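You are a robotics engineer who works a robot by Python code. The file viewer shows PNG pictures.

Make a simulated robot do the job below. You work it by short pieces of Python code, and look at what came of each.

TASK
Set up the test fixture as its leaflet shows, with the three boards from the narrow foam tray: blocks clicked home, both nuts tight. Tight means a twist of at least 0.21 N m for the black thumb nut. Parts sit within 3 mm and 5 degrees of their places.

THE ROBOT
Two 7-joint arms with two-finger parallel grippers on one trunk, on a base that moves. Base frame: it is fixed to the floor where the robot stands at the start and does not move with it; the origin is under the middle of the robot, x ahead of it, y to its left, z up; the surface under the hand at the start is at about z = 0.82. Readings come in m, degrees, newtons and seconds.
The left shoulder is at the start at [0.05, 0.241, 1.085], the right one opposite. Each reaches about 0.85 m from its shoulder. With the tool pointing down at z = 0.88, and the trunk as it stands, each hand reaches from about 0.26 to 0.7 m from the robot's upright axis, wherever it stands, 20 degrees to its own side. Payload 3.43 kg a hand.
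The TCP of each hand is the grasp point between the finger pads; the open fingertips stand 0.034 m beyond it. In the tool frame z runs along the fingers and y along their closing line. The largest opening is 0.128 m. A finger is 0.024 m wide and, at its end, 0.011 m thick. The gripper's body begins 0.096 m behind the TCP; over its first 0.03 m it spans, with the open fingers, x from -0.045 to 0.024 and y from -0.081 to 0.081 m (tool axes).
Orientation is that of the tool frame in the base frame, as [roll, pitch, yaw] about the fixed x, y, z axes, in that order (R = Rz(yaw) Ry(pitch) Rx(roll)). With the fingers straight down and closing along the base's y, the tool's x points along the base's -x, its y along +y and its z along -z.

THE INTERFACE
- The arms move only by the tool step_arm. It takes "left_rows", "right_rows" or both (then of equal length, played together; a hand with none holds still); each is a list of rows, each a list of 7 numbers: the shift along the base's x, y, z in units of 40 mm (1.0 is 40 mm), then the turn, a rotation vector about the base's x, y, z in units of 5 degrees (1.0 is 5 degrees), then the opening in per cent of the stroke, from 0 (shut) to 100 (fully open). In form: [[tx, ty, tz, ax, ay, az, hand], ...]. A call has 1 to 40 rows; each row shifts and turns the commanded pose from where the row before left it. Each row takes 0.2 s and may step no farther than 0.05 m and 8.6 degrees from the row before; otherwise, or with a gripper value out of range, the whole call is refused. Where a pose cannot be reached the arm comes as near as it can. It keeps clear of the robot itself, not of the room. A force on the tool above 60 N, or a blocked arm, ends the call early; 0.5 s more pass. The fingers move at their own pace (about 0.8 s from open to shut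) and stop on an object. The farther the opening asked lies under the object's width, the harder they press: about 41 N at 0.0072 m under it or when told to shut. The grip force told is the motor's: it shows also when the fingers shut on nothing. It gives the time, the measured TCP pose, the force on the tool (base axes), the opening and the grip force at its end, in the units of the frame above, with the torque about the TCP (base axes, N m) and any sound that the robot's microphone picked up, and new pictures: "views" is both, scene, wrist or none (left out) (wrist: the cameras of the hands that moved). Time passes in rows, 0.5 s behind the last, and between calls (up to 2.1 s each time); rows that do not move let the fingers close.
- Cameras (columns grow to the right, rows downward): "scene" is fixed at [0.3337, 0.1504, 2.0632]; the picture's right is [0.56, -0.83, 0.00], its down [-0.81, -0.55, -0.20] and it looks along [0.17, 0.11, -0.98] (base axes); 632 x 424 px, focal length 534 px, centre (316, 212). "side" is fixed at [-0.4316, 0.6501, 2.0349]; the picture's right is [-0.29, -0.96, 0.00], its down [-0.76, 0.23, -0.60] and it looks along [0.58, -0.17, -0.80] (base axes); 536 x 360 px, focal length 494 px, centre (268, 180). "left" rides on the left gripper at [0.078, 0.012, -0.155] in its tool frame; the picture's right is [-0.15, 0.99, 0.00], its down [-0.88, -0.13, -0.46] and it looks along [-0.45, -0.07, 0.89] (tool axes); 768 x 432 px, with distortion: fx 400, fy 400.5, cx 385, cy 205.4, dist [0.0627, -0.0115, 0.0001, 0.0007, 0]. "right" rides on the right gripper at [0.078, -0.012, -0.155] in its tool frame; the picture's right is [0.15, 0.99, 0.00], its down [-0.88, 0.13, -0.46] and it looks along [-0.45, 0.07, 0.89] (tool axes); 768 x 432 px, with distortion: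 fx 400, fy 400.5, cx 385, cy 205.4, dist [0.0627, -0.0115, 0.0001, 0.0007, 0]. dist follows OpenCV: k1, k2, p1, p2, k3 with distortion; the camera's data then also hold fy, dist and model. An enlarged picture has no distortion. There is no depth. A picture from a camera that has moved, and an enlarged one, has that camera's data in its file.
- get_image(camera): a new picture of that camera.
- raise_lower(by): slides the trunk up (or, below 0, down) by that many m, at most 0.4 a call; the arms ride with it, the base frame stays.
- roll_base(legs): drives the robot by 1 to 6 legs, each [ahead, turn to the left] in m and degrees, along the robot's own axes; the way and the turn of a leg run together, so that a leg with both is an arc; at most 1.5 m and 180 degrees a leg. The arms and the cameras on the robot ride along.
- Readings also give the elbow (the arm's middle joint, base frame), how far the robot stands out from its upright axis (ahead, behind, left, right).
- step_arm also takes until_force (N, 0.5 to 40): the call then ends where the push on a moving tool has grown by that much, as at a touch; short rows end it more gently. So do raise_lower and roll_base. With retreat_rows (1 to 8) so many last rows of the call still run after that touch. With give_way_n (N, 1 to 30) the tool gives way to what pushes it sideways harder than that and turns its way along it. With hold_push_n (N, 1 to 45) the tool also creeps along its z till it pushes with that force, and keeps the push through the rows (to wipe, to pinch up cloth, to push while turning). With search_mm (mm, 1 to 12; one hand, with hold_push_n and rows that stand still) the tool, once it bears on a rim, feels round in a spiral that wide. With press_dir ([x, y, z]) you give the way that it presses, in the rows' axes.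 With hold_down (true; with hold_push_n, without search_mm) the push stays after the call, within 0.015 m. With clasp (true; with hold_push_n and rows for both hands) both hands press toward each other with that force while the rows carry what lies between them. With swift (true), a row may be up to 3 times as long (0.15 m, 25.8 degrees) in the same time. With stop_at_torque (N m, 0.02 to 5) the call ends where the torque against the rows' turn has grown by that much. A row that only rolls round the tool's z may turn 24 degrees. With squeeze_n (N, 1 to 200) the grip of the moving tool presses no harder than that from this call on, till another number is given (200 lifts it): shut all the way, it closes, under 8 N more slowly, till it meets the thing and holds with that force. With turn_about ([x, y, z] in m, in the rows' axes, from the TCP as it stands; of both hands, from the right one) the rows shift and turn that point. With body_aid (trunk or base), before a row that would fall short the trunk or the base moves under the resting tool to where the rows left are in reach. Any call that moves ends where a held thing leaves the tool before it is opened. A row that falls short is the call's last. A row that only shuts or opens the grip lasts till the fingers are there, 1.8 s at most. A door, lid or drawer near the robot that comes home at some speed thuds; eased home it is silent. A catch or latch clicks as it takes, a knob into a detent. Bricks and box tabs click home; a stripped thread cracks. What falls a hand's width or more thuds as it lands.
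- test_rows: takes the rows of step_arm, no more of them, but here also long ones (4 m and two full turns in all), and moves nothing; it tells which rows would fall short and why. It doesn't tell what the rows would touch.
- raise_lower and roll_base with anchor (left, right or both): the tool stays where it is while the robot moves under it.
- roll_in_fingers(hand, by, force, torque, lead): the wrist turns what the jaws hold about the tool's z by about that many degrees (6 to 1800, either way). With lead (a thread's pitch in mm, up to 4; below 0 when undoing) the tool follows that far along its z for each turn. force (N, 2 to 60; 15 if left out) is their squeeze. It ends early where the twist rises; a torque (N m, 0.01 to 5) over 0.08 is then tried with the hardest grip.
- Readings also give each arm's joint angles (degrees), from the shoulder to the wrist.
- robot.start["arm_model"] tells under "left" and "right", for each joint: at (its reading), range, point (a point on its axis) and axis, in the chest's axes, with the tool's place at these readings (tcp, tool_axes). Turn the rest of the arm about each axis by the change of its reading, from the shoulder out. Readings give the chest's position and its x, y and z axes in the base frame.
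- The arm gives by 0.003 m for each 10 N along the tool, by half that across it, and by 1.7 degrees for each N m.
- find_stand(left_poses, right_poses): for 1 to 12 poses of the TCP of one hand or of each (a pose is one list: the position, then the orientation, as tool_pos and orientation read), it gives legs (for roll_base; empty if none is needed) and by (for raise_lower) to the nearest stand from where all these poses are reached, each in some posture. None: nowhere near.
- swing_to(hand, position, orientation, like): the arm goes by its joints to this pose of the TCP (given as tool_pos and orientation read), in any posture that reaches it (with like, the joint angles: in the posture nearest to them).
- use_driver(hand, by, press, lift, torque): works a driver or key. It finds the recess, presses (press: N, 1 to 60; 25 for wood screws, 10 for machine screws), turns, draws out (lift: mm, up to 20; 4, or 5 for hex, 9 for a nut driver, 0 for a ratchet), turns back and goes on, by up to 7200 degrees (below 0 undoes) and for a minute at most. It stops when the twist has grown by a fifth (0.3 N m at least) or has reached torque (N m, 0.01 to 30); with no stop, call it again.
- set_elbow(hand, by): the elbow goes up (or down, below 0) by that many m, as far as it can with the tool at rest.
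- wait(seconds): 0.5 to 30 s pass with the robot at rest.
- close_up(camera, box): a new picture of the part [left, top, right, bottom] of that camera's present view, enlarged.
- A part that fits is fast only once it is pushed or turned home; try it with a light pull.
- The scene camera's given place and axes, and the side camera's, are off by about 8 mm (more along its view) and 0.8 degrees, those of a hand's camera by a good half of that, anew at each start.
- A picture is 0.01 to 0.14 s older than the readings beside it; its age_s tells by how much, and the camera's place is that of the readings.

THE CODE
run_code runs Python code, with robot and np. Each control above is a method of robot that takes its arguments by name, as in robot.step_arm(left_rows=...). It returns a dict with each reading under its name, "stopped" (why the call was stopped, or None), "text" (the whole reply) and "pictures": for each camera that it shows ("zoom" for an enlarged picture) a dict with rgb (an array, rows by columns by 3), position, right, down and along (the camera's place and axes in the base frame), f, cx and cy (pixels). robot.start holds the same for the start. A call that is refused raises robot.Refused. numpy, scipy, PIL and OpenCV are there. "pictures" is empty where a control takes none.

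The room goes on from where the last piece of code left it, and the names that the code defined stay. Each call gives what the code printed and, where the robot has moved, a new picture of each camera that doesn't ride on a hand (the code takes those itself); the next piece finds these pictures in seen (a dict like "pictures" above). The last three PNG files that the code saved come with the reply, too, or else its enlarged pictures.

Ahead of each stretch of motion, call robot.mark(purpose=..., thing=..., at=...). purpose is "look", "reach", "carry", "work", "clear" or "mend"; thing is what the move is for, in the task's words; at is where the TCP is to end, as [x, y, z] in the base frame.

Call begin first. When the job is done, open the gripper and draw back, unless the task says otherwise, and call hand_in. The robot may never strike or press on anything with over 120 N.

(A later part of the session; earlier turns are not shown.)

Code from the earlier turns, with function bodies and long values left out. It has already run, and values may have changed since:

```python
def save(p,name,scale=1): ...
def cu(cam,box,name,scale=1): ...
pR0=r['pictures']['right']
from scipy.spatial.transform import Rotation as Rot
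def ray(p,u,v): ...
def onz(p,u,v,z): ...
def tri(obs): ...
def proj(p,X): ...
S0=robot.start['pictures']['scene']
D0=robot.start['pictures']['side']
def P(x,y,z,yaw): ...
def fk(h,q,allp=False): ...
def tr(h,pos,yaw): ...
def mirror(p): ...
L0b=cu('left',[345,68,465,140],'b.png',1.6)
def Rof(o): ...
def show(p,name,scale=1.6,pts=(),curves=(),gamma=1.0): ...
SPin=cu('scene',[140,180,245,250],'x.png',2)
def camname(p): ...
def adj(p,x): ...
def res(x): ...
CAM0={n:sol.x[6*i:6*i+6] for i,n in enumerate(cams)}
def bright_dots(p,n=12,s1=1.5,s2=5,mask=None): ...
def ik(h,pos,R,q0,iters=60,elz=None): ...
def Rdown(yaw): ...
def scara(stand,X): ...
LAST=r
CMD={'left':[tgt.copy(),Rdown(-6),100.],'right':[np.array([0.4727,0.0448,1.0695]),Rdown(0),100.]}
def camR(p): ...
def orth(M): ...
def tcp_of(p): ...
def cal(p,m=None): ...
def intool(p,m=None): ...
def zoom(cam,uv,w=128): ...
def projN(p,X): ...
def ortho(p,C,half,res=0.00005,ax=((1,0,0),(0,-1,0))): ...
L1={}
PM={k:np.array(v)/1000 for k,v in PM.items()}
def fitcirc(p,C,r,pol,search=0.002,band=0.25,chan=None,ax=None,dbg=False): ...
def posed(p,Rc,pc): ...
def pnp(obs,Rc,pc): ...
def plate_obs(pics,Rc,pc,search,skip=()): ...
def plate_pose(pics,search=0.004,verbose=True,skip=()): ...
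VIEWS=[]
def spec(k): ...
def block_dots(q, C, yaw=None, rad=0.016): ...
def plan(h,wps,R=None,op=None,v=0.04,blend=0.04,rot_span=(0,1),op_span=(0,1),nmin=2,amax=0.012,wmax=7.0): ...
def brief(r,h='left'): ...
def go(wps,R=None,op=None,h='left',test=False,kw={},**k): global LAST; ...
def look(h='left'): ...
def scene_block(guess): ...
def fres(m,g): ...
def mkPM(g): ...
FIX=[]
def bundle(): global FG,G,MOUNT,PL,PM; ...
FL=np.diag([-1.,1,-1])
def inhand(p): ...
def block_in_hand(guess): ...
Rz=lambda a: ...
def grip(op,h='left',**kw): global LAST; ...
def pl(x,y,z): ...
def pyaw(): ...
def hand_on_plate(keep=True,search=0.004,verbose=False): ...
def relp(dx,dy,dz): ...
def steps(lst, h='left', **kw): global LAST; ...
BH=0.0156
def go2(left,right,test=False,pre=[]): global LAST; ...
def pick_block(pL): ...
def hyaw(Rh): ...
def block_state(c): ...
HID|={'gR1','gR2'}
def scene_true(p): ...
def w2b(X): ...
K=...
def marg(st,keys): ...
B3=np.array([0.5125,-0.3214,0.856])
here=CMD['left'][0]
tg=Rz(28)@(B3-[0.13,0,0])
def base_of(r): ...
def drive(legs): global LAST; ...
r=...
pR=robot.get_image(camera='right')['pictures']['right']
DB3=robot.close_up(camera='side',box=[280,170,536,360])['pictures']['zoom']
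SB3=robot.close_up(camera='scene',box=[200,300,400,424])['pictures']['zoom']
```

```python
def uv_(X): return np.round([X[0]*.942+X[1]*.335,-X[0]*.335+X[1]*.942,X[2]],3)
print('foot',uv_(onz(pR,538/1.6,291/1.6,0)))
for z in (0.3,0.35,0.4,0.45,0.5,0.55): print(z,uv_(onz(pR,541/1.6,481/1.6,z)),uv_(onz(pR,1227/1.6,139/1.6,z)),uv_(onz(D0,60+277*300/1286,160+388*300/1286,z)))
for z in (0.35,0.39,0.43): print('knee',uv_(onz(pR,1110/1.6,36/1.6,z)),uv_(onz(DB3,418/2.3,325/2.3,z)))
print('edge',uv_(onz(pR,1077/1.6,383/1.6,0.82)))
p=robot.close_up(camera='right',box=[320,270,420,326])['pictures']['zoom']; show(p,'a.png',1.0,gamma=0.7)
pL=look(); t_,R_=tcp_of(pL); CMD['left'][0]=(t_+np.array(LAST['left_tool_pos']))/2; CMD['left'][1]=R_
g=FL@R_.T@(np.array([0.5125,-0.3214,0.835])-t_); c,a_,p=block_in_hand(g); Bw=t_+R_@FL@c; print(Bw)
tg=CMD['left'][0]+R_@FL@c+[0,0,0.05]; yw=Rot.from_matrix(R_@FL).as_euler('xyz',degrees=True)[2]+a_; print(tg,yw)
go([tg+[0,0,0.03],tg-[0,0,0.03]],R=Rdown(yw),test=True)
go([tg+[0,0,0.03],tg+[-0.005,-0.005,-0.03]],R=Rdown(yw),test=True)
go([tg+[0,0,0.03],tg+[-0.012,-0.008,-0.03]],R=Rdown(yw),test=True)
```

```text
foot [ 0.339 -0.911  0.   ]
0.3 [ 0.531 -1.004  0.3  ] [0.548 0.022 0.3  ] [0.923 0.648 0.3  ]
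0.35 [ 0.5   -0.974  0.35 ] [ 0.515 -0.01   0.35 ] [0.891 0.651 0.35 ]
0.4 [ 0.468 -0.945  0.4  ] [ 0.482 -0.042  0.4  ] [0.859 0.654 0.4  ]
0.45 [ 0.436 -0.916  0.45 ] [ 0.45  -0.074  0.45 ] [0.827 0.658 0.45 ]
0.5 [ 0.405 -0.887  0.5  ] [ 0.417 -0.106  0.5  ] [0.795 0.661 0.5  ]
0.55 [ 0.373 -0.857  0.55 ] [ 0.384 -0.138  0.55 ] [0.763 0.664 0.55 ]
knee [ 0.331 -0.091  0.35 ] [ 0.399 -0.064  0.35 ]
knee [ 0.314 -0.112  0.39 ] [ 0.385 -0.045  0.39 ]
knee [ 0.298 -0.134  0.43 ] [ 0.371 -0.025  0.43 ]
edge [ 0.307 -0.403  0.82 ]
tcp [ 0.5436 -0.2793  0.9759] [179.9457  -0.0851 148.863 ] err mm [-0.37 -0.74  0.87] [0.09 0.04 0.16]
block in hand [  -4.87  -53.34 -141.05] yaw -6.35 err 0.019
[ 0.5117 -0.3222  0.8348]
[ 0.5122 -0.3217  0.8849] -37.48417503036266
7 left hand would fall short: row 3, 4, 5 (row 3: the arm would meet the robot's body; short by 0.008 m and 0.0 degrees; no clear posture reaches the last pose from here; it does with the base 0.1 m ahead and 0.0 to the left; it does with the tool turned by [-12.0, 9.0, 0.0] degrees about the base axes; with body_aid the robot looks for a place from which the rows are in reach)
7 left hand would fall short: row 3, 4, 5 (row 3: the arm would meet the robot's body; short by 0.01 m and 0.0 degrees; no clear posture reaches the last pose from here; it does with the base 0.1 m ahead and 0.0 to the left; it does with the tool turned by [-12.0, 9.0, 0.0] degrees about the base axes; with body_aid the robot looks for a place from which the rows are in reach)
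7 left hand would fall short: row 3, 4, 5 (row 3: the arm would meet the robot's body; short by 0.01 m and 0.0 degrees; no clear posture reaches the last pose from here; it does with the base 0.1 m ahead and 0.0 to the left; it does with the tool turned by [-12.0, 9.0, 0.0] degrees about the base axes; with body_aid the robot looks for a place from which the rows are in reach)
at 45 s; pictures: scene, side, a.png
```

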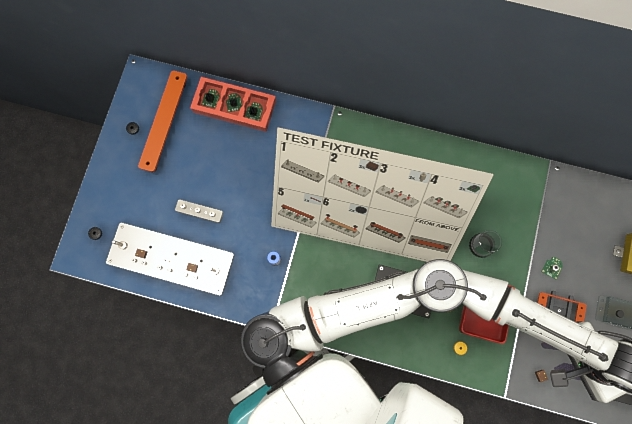

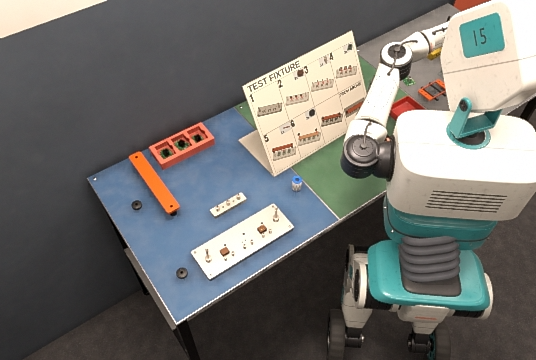

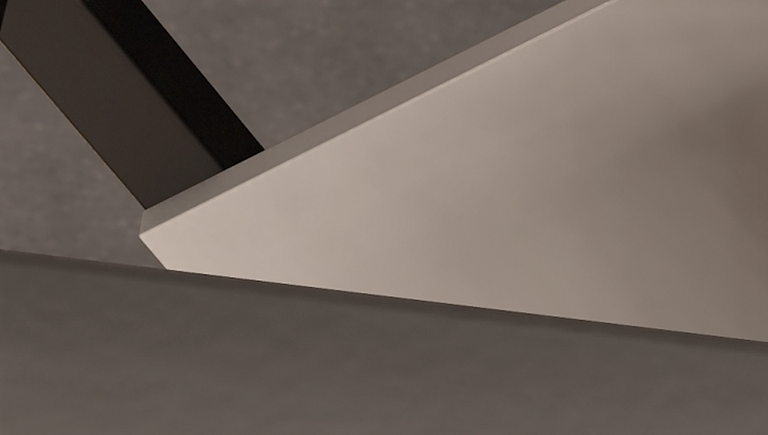

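```python
NU=np.array([0.9475,0.3196]); NV=np.array([-0.3196,0.9475])
def arc(st,L,a):
    x,y,h=st; ch=L*np.sinc(np.radians(a)/2/np.pi); m=np.radians(h+a/2); return np.array([x+ch*np.cos(m),y+ch*np.sin(m),h+a])
K['hR']=(*pl(72.5,16,0)[:2],.875); K['barP']=(*pl(0,0,0)[:2],.91)
for k in ('sL','sM','sR'): K[k]=(*K[k][:2],0.89)
for keys in (['sL','sM','bL','bM','bar','n2','pL'],['sL','bL','barP','bar','n2','pL'],['sR','bR','kM','hR'],['sR','bR','kM','hR','sM','bM'],['sM','bM','bar','n2']):
    best=max(((marg((*(NU*u+NV*v),h),keys),u,v,h) for u in (0.1,0.11,0.122) for v in np.arange(-0.08,0.12,0.005) for h in np.arange(-10,16,1.)))
    st=(*(NU*best[1]+NV*best[2]),best[3]); print(np.round(best,3),np.round(st,3),' '.join('%s %.3f/%d'%(k,*scara(st,K[k])) for k in keys))
st0=base_of(LAST); print(st0[:2]@NU,st0[:2]@NV)
for L,a in ((-0.02,-8),(-0.05,-12),(-0.07,-16),(-0.09,-20),(-0.1,-22)):
    st=arc(st0,L,a); print(L,a,st,st[:2]@NU,st[:2]@NV,scara(st,B3))
for lean in (4,5,6,7):
    Rl=Rdown(yw)@Rot.from_euler('y',-lean,degrees=True).as_matrix(); print(lean,Rl[:,2]); tip=Bw+[0,0,-0.011]
    go([tip-Rl[:,2]*0.034+[0,0,0.06],tip-Rl[:,2]*0.034],R=Rl,test=True,rot_span=(0,0.5))
```

```text
[13.136  0.122  0.025 -3.   ] [ 0.108  0.063 -3.   ] sL 0.288/142 sM 0.239/138 bL 0.597/57 bM 0.583/57 bar 0.552/82 n2 0.571/86 pL 0.337/142
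[14.16   0.122  0.03  -3.   ] [ 0.106  0.067 -3.   ] sL 0.284/142 bL 0.596/57 barP 0.240/137 bar 0.550/82 n2 0.568/86 pL 0.333/142
[22.398  0.122 -0.05   0.   ] [ 0.132 -0.008  0.   ] sR 0.251/133 bR 0.589/53 kM 0.296/138 hR 0.253/129
[ 9.031  0.122 -0.035 -3.   ] [ 0.127  0.006 -3.   ] sR 0.238/138 bR 0.576/59 kM 0.284/143 hR 0.240/133 sM 0.286/142 bM 0.601/55
[21.172  0.122  0.015 -2.   ] [ 0.111  0.053 -2.   ] sM 0.247/137 bM 0.589/54 bar 0.560/80 n2 0.579/83
0.12162703999999999 -0.04113138999999999
-0.02 -8 [  0.1104   0.0086 -29.8   ] 0.10735959269721818 -0.027140294696127366 (np.float64(0.5671173760381663), np.float64(-10.033646964813649))
-0.05 -12 [  0.0843   0.0232 -33.8   ] 0.08723581232595301 -0.004966901592061944 (np.float64(0.575491985614557), np.float64(-7.080541353136968))
-0.07 -16 [  0.0679   0.0346 -37.8   ] 0.07534153382765414 0.011074041449378007 (np.float64(0.5764752816685608), np.float64(-2.8668547940601306))
-0.09 -20 [  0.0523   0.0471 -41.8   ] 0.06460035139180462 0.027899363192465297 (np.float64(0.5778284204107328), np.float64(1.2285632318214228))
-0.1 -22 [  0.0449   0.0537 -43.8   ] 0.05967854845902281 0.036580517270799646 (np.float64(0.5786407234937313), np.float64(3.229888656134009))
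4 [ 0.0554 -0.0424 -0.9976]
7 left hand would fall short: row 4, 5 (row 4: the arm would meet the robot's body; short by 0.005 m and 0.0 degrees; no clear posture reaches the last pose from here; it does with the base 0.1 m ahead and 0.0 to the left; it does with the tool turned by [-12.0, 9.0, -1.0] degrees about the base axes; with body_aid the robot looks for a place from which the rows are in reach)
5 [ 0.0692 -0.053  -0.9962]
7 left hand would fall short: row 5 (row 5: the arm would meet the robot's body; short by 0.005 m and 0.0 degrees; another posture of the arm reaches the last pose; with body_aid the robot looks for a place from which the rows are in reach)
6 [ 0.0829 -0.0636 -0.9945]
7 every row is in reach
7 [ 0.0967 -0.0742 -0.9925]
7 every row is in reach
at 45 s; pictures: scene, side
```

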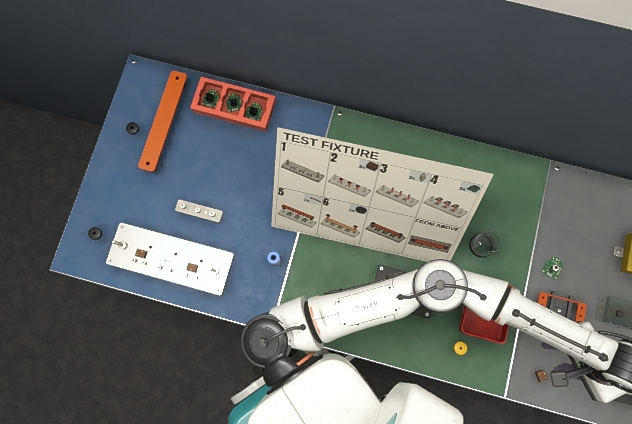

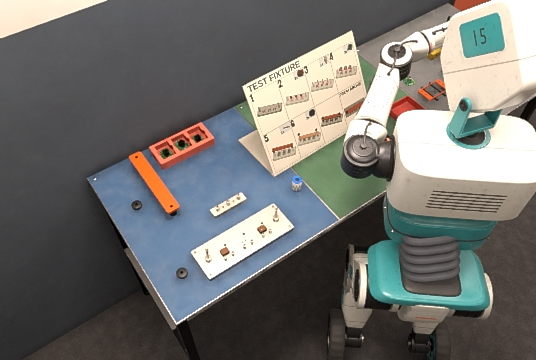

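```python
r=robot.roll_base(legs=[[-0.1,-22]],anchor='left'); LAST=r; brief(r); print(base_of(r))
def resync(h='left'):
    p=look(h); t_,R_=tcp_of(p); CMD[h][0]=(t_+np.array(LAST[h+'_tool_pos']))/2; CMD[h][1]=orth(R_+Rof(LAST[h+'_orientation'])); return p
CMD['right'][0]=np.array(r['right_tool_pos']); CMD['right'][1]=Rof(r['right_orientation'])
pL=resync(); save(pL,'a.png',1.5); t_,R_=tcp_of(pL)
g=FL@R_.T@(np.array([0.5125,-0.3214,0.835])-t_); c,a_,p=block_in_hand(g); Bw=t_+R_@FL@c; print(Bw)
tg=CMD['left'][0]+R_@FL@c+[0,0,0.05]; yw=Rot.from_matrix(R_@FL).as_euler('xyz',degrees=True)[2]+a_; print(tg,yw)
go([tg+[0,0,0.03],tg-[0,0,0.03]],R=Rdown(yw),test=True)
```

```text
t 49.5 stopped None pos [0.5435, -0.2771, 0.9762] [-180.0, 0.2, 148.9] F [0.1, -0.7, -0.3] T [-0.01, 0.0, 0.02] w 0.0404 gf 0.1 q [100.6, 10.8, -83.8, 50.2, 92.8, -102.8, 53.0] chest [0.0454, 0.0544, 1.0851]
{'stops so far': 1}
[  0.0428   0.0541 -44.    ]
tcp [ 0.5443 -0.2778  0.9762] [-179.8688    0.1817  148.8345] err mm [0.26 1.   0.14] [-0.3  -0.13 -0.03]
block in hand [  -4.53  -53.52 -141.08] yaw -6.37 err 0.042
[ 0.5129 -0.3217  0.8352]
[ 0.5125 -0.3214  0.8852] -37.53148540689996
7 every row is in reach
at 49 s; pictures: scene, side, a.png
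```

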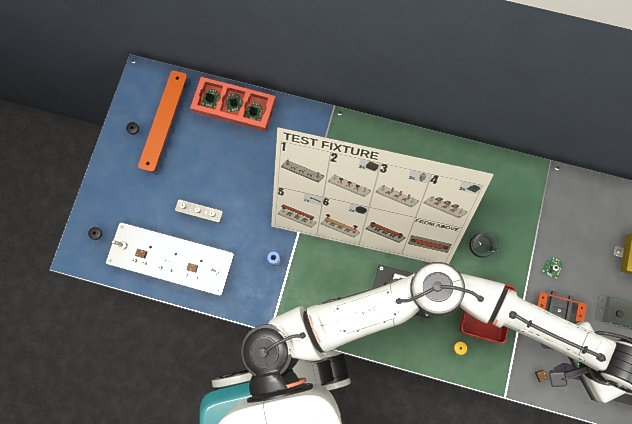

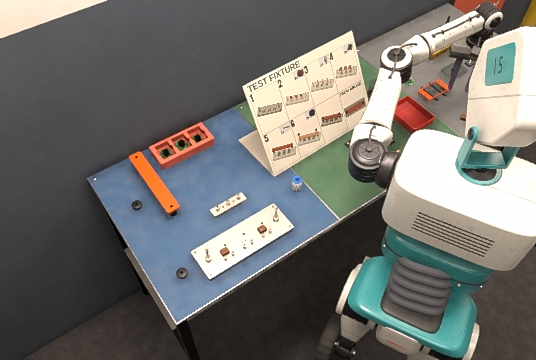

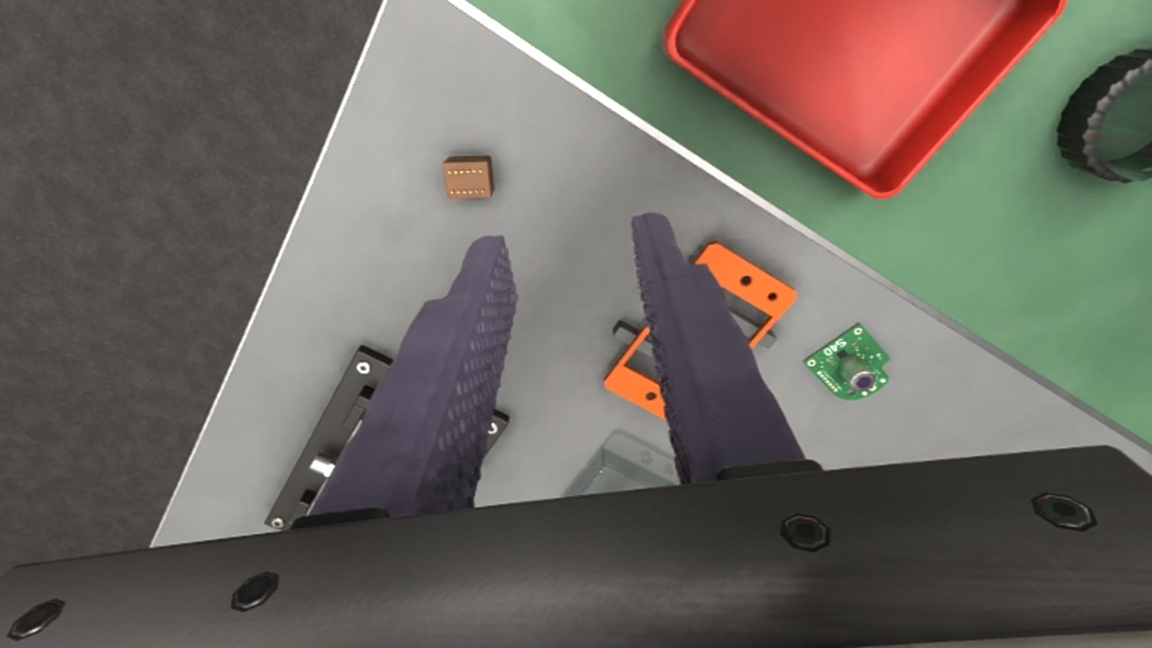

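```python
print('filter stud top',tri([(adj(D0,CAM0['side']),373.5,124),(pR0,583/1.6,226/1.6)]))
r=go([tg+[0,0,0.04],tg],R=Rdown(yw-0.3),v=0.03,rot_span=(0,0.8))
pL=look(); c,a_,p=block_in_hand([0,0,-0.05]); show(p,'a.png',1.0)
```

```text
filter stud top (array([0.4975, 0.0326, 0.9182]), [np.float64(0.002357581060054778), np.float64(0.0023575810600546467)])
t 51.2 stopped None pos [0.5133, -0.3209, 0.8847] [179.9, -0.2, 142.2] F [-0.9, -0.3, 0.3] T [0.01, 0.01, 0.04] w 0.0404 gf 0.1 q [91.9, 2.8, -85.2, 44.4, 88.0, -94.9, 47.6] chest [0.0453, 0.0543, 1.0851]
{"left joints allow a turn about the tool's z of": [220.0, -120.0], 'stops so far': 1}
tcp [ 0.5134 -0.3221  0.8875] [-179.8976    0.0218  142.1677] err mm [ 0.91 -0.72  2.23] [-0.09  0.05 -0.  ]
block in hand [  0.42  -0.54 -50.67] yaw 0.35 err 0.031
at 51 s; pictures: scene, side, a.png
```

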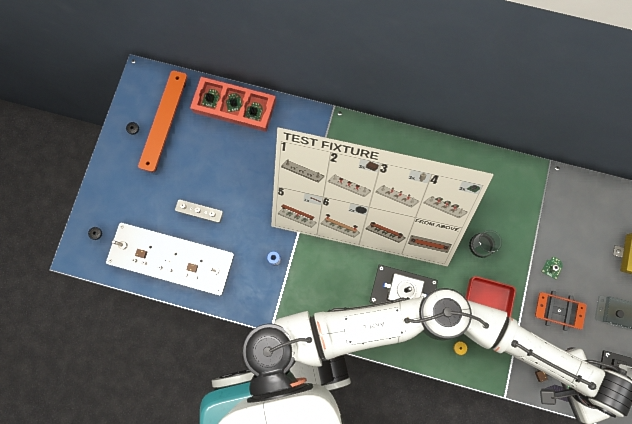

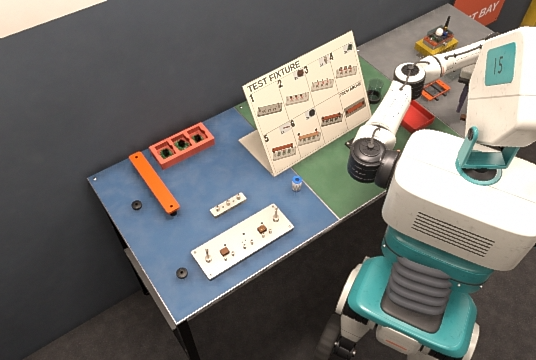

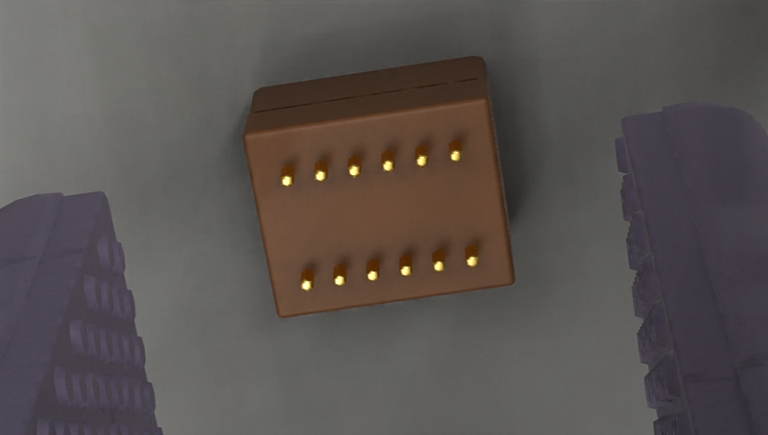

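```python
c,a_,p=pick_block(pL)
robot.mark(purpose='carry',thing='third block',at=list(map(float,pl(-3,-7,37))))
def rf(x,y,z,st=None):
    st=base_of(LAST) if st is None else st
    return np.array([st[0],st[1],0])+Rz(st[2])@np.array([x,y,z])
here=CMD['left'][0]
r=go([[here[0],here[1],0.92],rf(0.38,0.05,0.985)],R=Rdown(pyaw()-59),rot_span=(0.2,1),blend=0.04)
if r:
    r=drive([[0,59]]); pL=resync(); save(pL,'a.png',1.5)
```

```text
block in hand [  0.41  -0.54 -50.66] yaw 0.35 err 0.031
t 52.6 stopped None pos [0.5125, -0.3219, 0.857] [179.9, -0.2, 142.2] F [0.1, 0.2, 0.5] T [0.0, -0.02, -0.02] w 0.0404 gf 0.0 q [89.1, 2.6, -85.6, 44.2, 86.4, -92.4, 47.5] chest [0.0452, 0.0543, 1.0851]
{"left joints allow a turn about the tool's z of": [220.0, -120.0], 'stops so far': 1}
block in hand [ -0.51   1.04 -21.67] yaw 0.30 err 0.050
t 53.6 stopped None pos [0.5125, -0.3219, 0.857] [179.9, -0.2, 142.2] F [-0.3, 0.6, 0.1] T [0.01, -0.01, 0.01] w 0.0215 gf 40.8 q [89.1, 2.6, -85.6, 44.3, 86.4, -92.4, 47.6] chest [0.0452, 0.0543, 1.0851]
{'left_mean force': [-0.16, 0.01, -0.13], 'right_mean force': [0.17, 0.08, -0.14], "left joints allow a turn about the tool's z of": [220.0, -120.0], 'stops so far': 1}
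block in hand [ -1.12  -0.02 -20.42] yaw -1.05 err 0.084
t 56.2 stopped None pos [0.3504, -0.1739, 0.9838] [-179.9, -0.1, 139.7] F [0.6, 0.0, -1.4] T [-0.04, 0.04, 0.01] w 0.0215 gf 41.5 q [104.0, 22.1, -80.4, 104.8, 106.7, -100.6, 88.9] chest [0.046, 0.054, 1.0844]
{"left joints allow a turn about the tool's z of": [260.0, -120.0], 'stops so far': 1}
t 59.2 stopped None pos [0.3971, 0.1985, 0.9844] [-179.8, -0.1, -161.3] F [0.4, -0.3, 0.4] T [0.03, -0.02, 0.02] w 0.0215 gf 40.8 q [103.9, 22.1, -80.4, 104.8, 106.6, -100.5, 88.9] chest [0.046, 0.0539, 1.0844]
{'stops so far': 1}
base [ 0.0433  0.0541 15.    ] [0.424, 0.28, 0.397, 0.612]
tcp [0.3987 0.1984 0.9841] [-179.8597   -0.1343 -161.3174] err mm [ 1.28 -2.36 -0.85] [-0.18  0.08  0.04]
at 59 s; pictures: scene, side, a.png
```

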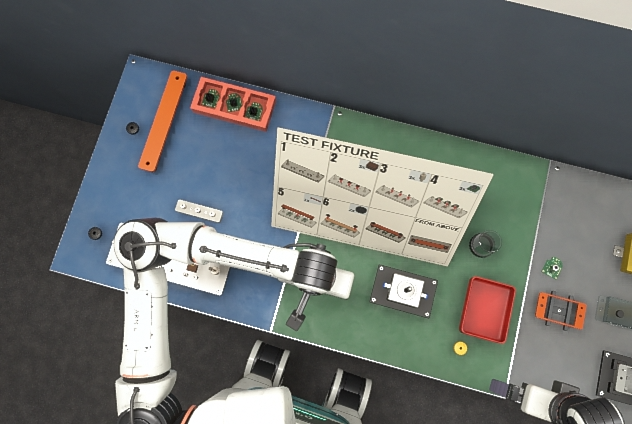

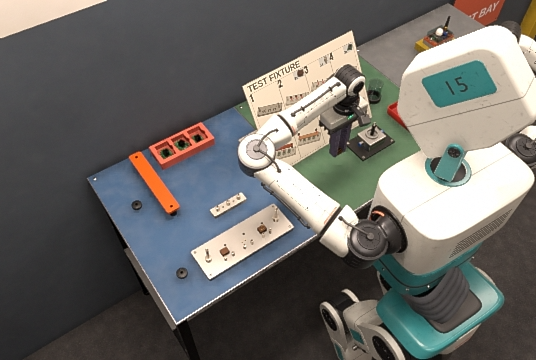

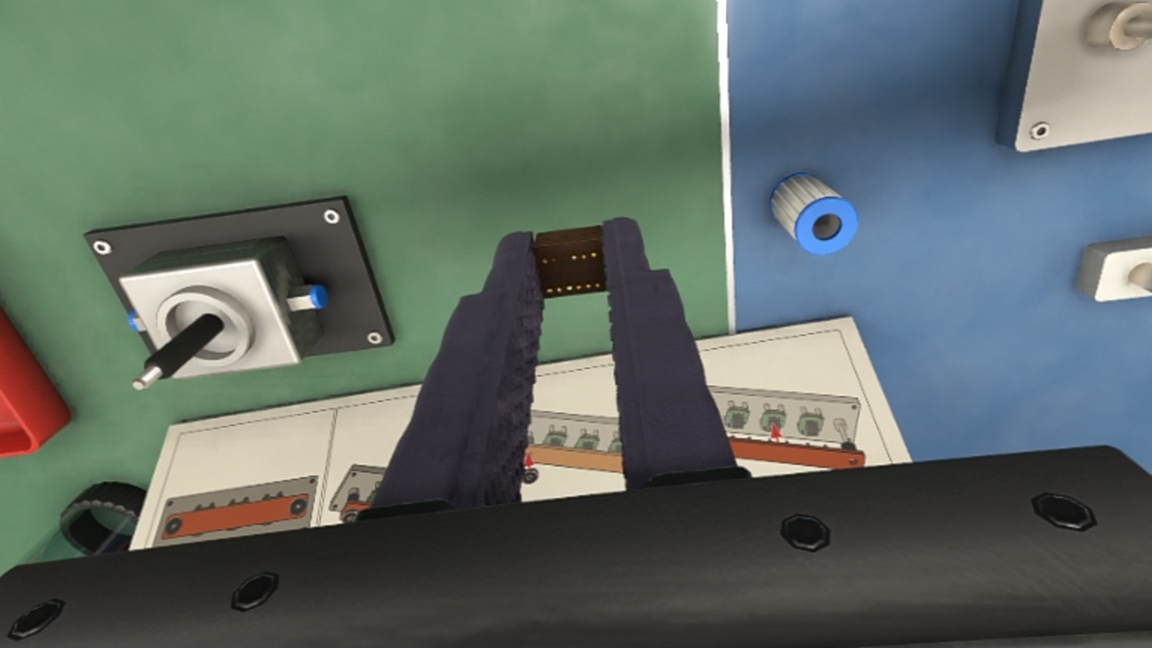

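```python
c,a_,p=block_in_hand(c)
r=go([pl(-3,-6,135),pl(-3,-6,48)],R=Rdown(pyaw()+1.0),blend=0.045)
Rh,ph,pL=hand_on_plate(); save(pL,'a.png',1.5)
c,a_,p=block_in_hand(c); show(p,'b.png',1.5,gamma=0.6)
print('block bottom on plate',(ph+Rh@(c-[0,0,BH]))*1000)
print(block_dots(inhand(p),[0,0,-0.0215]))
```

```text
block in hand [ -1.1    0.03 -20.42] yaw -0.89 err 0.122
t 62.3 stopped None pos [0.2567, 0.5184, 0.8809] [180.0, -0.1, -160.4] F [0.3, -0.2, 0.6] T [0.03, 0.04, 0.03] w 0.0215 gf 40.9 q [87.0, 89.6, -79.8, 125.1, 94.1, -96.0, 40.0] chest [0.046, 0.054, 1.0843]
{"left joints allow a turn about the tool's z of": [210.0, -130.0], 'stops so far': 1}
tcp [0.2574 0.5194 0.8813] [ 179.868    -0.022  -160.4625] err mm [ 2.08  0.1  -1.83] [ 0.12  0.07 -0.1 ]
14 ['scBL', 'scFL', 'scBR', 'scFR', 'studL', 'studR', 'holeL', 'tL1', 'tL2', 'tM1', 'tM2', 'holeR', 'tR1', 'tR2'] max px 0.16 hand on plate [-1.95 -4.6  47.15] [-0.11  0.09  0.92]
block in hand [ -1.1    0.01 -20.44] yaw -0.88 err 0.082
block bottom on plate [-2.0085 -5.7705 11.107 ]
(array([-0.0006, -0.0001, -0.0215]), np.float64(-0.8835486090256305), np.float64(1.00627373427481), np.float64(8.17409257484053e-05))
at 62 s; pictures: scene, side, a.png, b.png
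```

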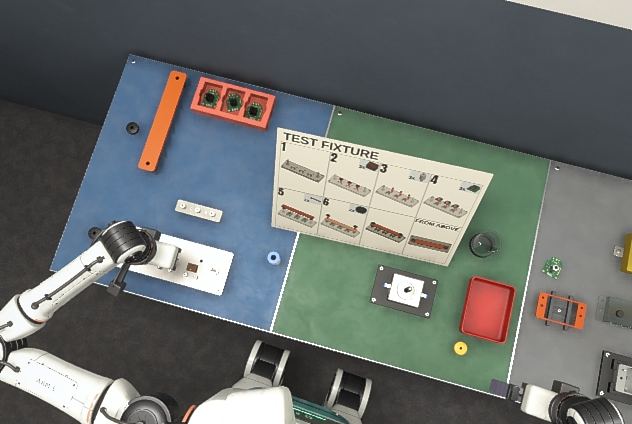

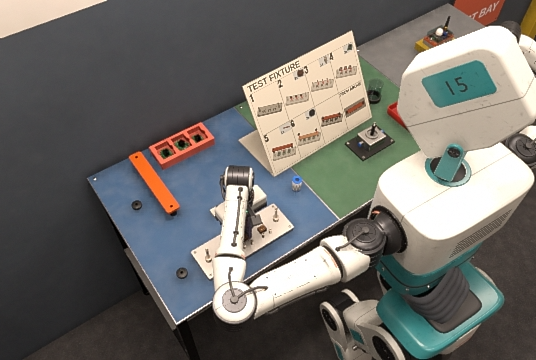

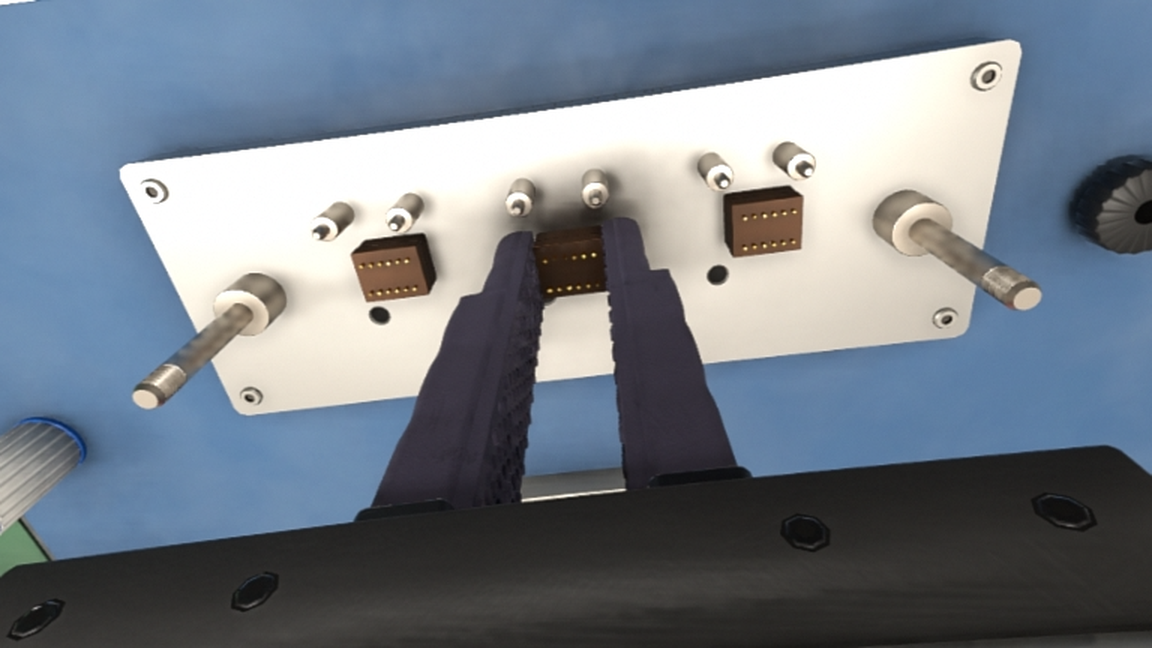

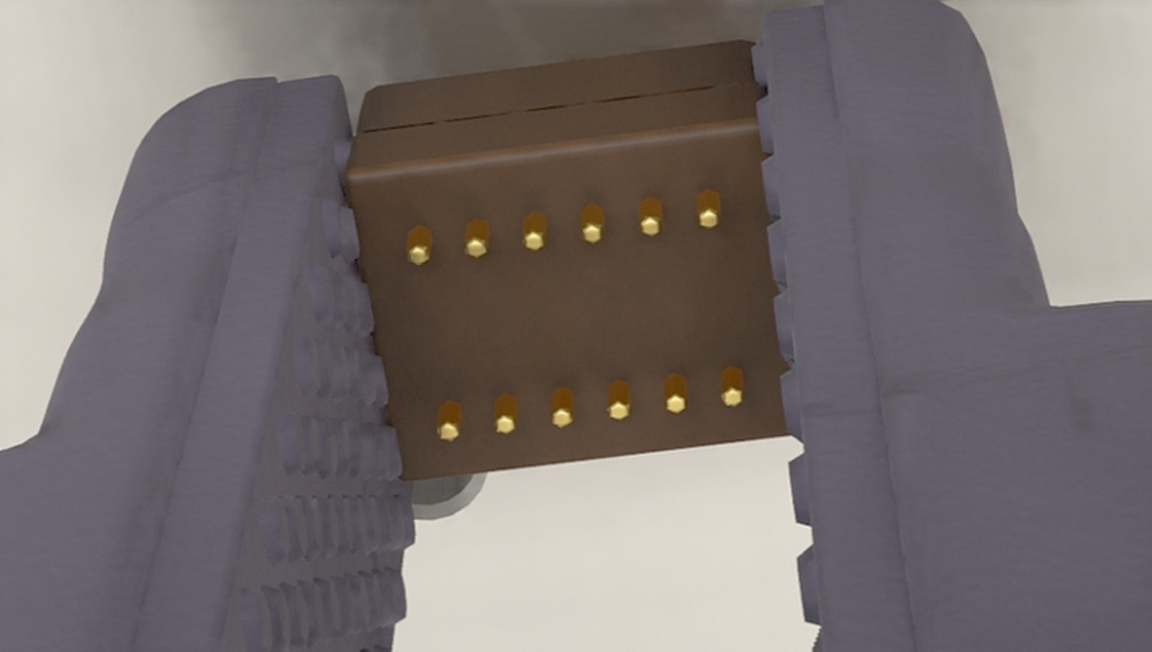

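```python
b=(ph+Rh@(c-[0,0,BH]))*1000; TX,TY=-3,-7.25
dx,dy,dz,da=TX-b[0],TY-b[1],7.8-b[2],-(hyaw(Rh)[2]+a_)
robot.mark(purpose='work',thing='third block',at=list(map(float,pl(-3,-7,37))))
r=steps([(dx*.55,dy*.55,dz*.5,da*.55),(dx*.45,dy*.45,dz*.5,da*.45)])
b,y,p=block_state(c)
if np.hypot(TX-b[0],TY-b[1])<0.8:
    dx,dy=(TX-b[0]),(TY-b[1]); n=6
    r=steps([(dx,dy,-0.8,0)]+[(0,0,-(b[2]-0.8)/n,0)]*n,until_force=6)
    b,y,p=block_state(c)
    if r['stopped'] is None and b[2]<2.2:
        r=steps([(0,0,-1.2,0)]*5,until_force=20)
        b,y,p=block_state(c)
show(p,'b.png',1.0,gamma=0.7)
```

```text
t 63.0 stopped None pos [0.2542, 0.5204, 0.8788] [-179.9, -0.1, -160.4] F [-0.2, -0.1, -0.8] T [0.0, -0.02, 0.01] w 0.0215 gf 40.9 q [86.5, 90.3, -80.1, 125.5, 93.7, -95.3, 39.8] chest [0.046, 0.054, 1.0843]
{"left joints allow a turn about the tool's z of": [210.0, -130.0], 'stops so far': 1}
tcp [0.2555 0.5203 0.8786] [ 179.9464   -0.0505 -160.4484] err mm [ 1.9   0.53 -1.24] [ 0.03  0.07 -0.05]
14 ['scBL', 'scFL', 'scBR', 'scFR', 'studL', 'studR', 'holeL', 'tL1', 'tL2', 'tM1', 'tM2', 'holeR', 'tR1', 'tR2'] max px 0.18 hand on plate [-3.28 -7.05 43.12] [-0.13  0.08  0.93]
block in hand [ -1.08   0.01 -20.48] yaw -0.90 err 0.083
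-> block bottom [-3.32 -8.22  7.04] yaw 0.03
at 63 s; pictures: scene, side, b.png
```

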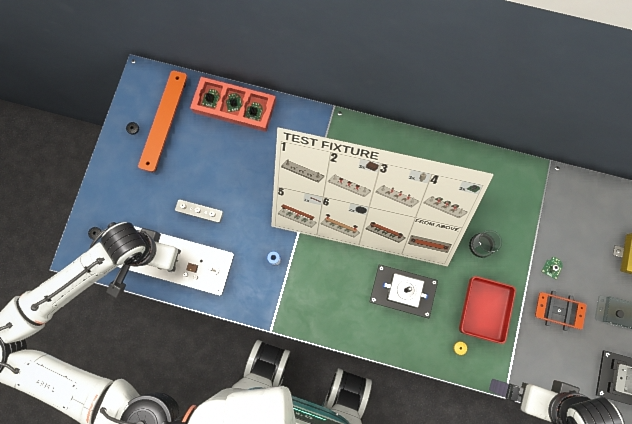

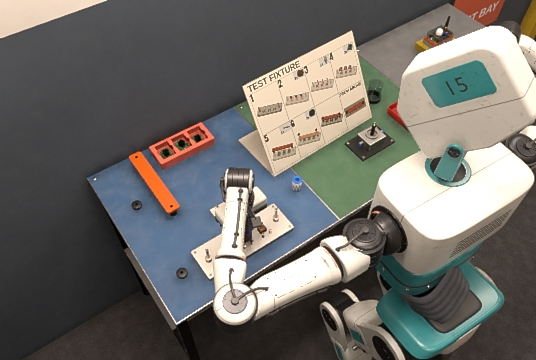

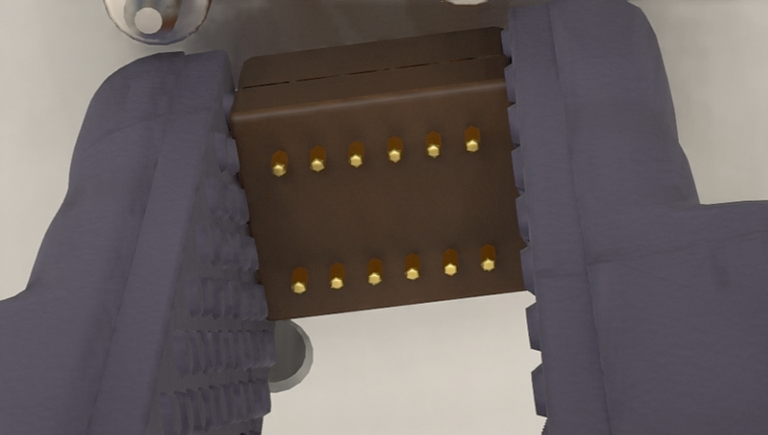

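```python
b,y,p=block_state(c)
if np.hypot(TX-b[0],TY-b[1])<1.3:
    dx,dy=(TX-b[0]),(TY-b[1]); n=6
    r=steps([(dx,dy,-0.3,0)]+[(0,0,-(b[2]-0.3)/n,0)]*n,until_force=6)
    b,y,p=block_state(c)
    if r['stopped'] is None and b[2]<2.2:
        r=steps([(0,0,-1.2,0)]*5,until_force=20)
        b,y,p=block_state(c)
show(p,'b.png',1.0,gamma=0.7)
```

```text
tcp [0.2555 0.5203 0.8786] [ 179.9464   -0.0505 -160.4484] err mm [ 1.9   0.53 -1.24] [ 0.03  0.07 -0.05]
14 ['scBL', 'scFL', 'scBR', 'scFR', 'studL', 'studR', 'holeL', 'tL1', 'tL2', 'tM1', 'tM2', 'holeR', 'tR1', 'tR2'] max px 0.18 hand on plate [-3.28 -7.05 43.12] [-0.13  0.08  0.93]
block in hand [ -1.09   0.01 -20.48] yaw -0.90 err 0.081
-> block bottom [-3.32 -8.22  7.05] yaw 0.03
t 64.6 stopped None pos [0.2548, 0.5201, 0.8718] [-179.9, -0.1, -160.4] F [0.0, -0.3, 1.2] T [-0.01, 0.01, 0.05] w 0.0215 gf 40.8 q [85.7, 90.3, -80.6, 125.4, 93.1, -94.3, 39.7] chest [0.046, 0.054, 1.0843]
{"left joints allow a turn about the tool's z of": [210.0, -130.0], 'stops so far': 1}
tcp [0.2552 0.5197 0.8721] [ 179.99     -0.1515 -160.3609] err mm [ 0.54 -0.06 -0.72] [-0.04  0.15  0.04]
14 ['scBL', 'scFL', 'scBR', 'scFR', 'studL', 'studR', 'holeL', 'tL1', 'tL2', 'tM1', 'tM2', 'holeR', 'tR1', 'tR2'] max px 0.22 hand on plate [-3.33 -6.24 37.71] [-0.13  0.03  0.96]
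block in hand [ -1.09   0.01 -20.47] yaw -0.91 err 0.085
-> block bottom [-3.35 -7.42  1.64] yaw 0.04
t 65.8 stopped None pos [0.2544, 0.5199, 0.8708] [179.9, -0.1, -160.3] F [-1.1, -0.2, 12.8] T [0.0, 0.17, 0.03] w 0.0215 gf 40.9 q [85.4, 90.1, -80.6, 125.4, 92.8, -94.1, 39.9] chest [0.0443, 0.0541, 1.0836]
{"left joints allow a turn about the tool's z of": [210.0, -130.0], 'heard': 'snap', 'stops so far': 1}
tcp [0.2553 0.5196 0.8728] [ 179.8384   -0.1147 -160.2614] err mm [ 0.67 -0.21  6.  ] [0.11 0.16 0.14]
14 ['scBL', 'scFL', 'scBR', 'scFR', 'studL', 'studR', 'holeL', 'tL1', 'tL2', 'tM1', 'tM2', 'holeR', 'tR1', 'tR2'] max px 0.21 hand on plate [-2.94 -6.25 36.58] [-0.15  0.22  1.05]
block in hand [ -1.08   0.06 -20.44] yaw -0.94 err 0.067
-> block bottom [-3.11 -7.42  0.55] yaw 0.11
at 66 s; pictures: scene, side, b.png
```

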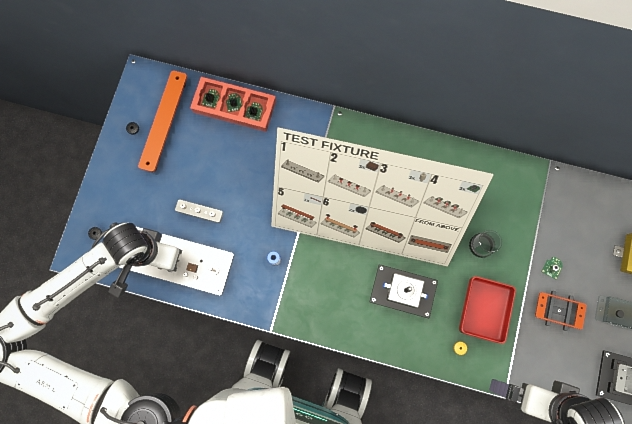

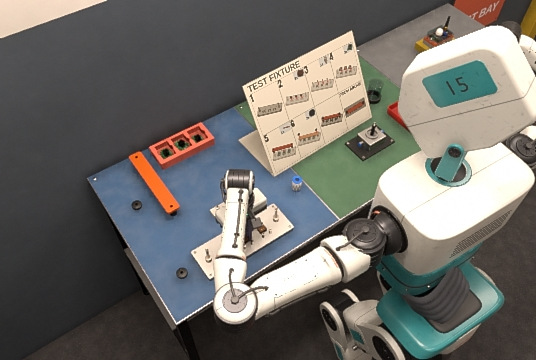

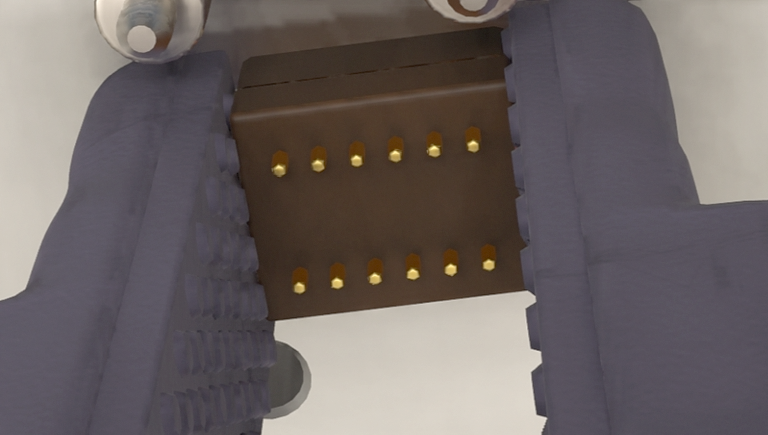

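```python
r=steps([(0,0,2.5,0),(0,0,2.5,0),(0,0,1.6,0),(0,0,0.6,0),(0,0,0,0),(0,0,0,0)])
b,y,p=block_state(c); HID|={'gM1','gM2'}
def onplate(p,V):
    Rc,pc,e=pnp([(p_,uv,PM[k]) for k,p_,uv,_ in V[3]],V[1],V[2]); return posed(p,Rc,pc)
qa=onplate(L0b,VIEWS[0]); qb=onplate(L1['pin'],VIEWS[1]); qs=onplate(SPin,FIX[0])
DPin=zoom('side',(227,204),48); qd=onplate(DPin,FIX[1])
show(L1['pin'],'a.png',1.5); show(DPin,'b.png',2.2)
p=cu('scene',[405,168,435,188],'c.png',1.5)
for n,ua,us in (('L',(854,280.5),(501,299)),('M',(571.5,423.5),(679.5,347)),('R',(298,561.5),(857.5,395))):
    print(n,tri([(qa,ua[0]/1.6,ua[1]/1.6),(qs,us[0]/2,us[1]/2)]))
```

```text
t 67.1 stopped None pos [0.2545, 0.52, 0.8708] [179.9, -0.2, -160.4] F [0.9, -0.5, -5.5] T [0.1, 0.09, 0.02] w 0.0215 gf 41.1 q [85.4, 90.1, -80.4, 125.5, 92.9, -94.4, 40.0] chest [0.0462, 0.0541, 1.0827]
{'left_mean force': [1.15, -0.49, -4.52], 'right_mean force': [0.11, 0.5, -0.1], "left joints allow a turn about the tool's z of": [210.0, -130.0], 'stops so far': 1}
tcp [0.2549 0.5216 0.8715] [ 179.7085   -0.2022 -160.3318] err mm [ 0.24  1.75 -2.54] [0.21 0.29 0.07]
14 ['scBL', 'scFL', 'scBR', 'scFR', 'studL', 'studR', 'holeL', 'tL1', 'tL2', 'tM1', 'tM2', 'holeR', 'tR1', 'tR2'] max px 0.17 hand on plate [-2.94 -6.15 36.57] [-0.25  0.26  0.95]
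block in hand [ -0.97   0.07 -20.6 ] yaw -0.68 err 0.061
-> block bottom [-3.16 -7.28  0.38] yaw 0.27
L (array([-0.006 ,  0.125 ,  0.0225]), [np.float64(0.0001555764025957741), np.float64(0.00015557640259575897)])
M (array([0.03  , 0.1251, 0.022 ]), [np.float64(0.00011721400803380514), np.float64(0.00011721400803380782)])
R (array([0.0659, 0.1251, 0.0221]), [np.float64(0.00012163121655959898), np.float64(0.00012163121655960788)])
at 67 s; pictures: scene, side, a.png, b.png, c.png
```

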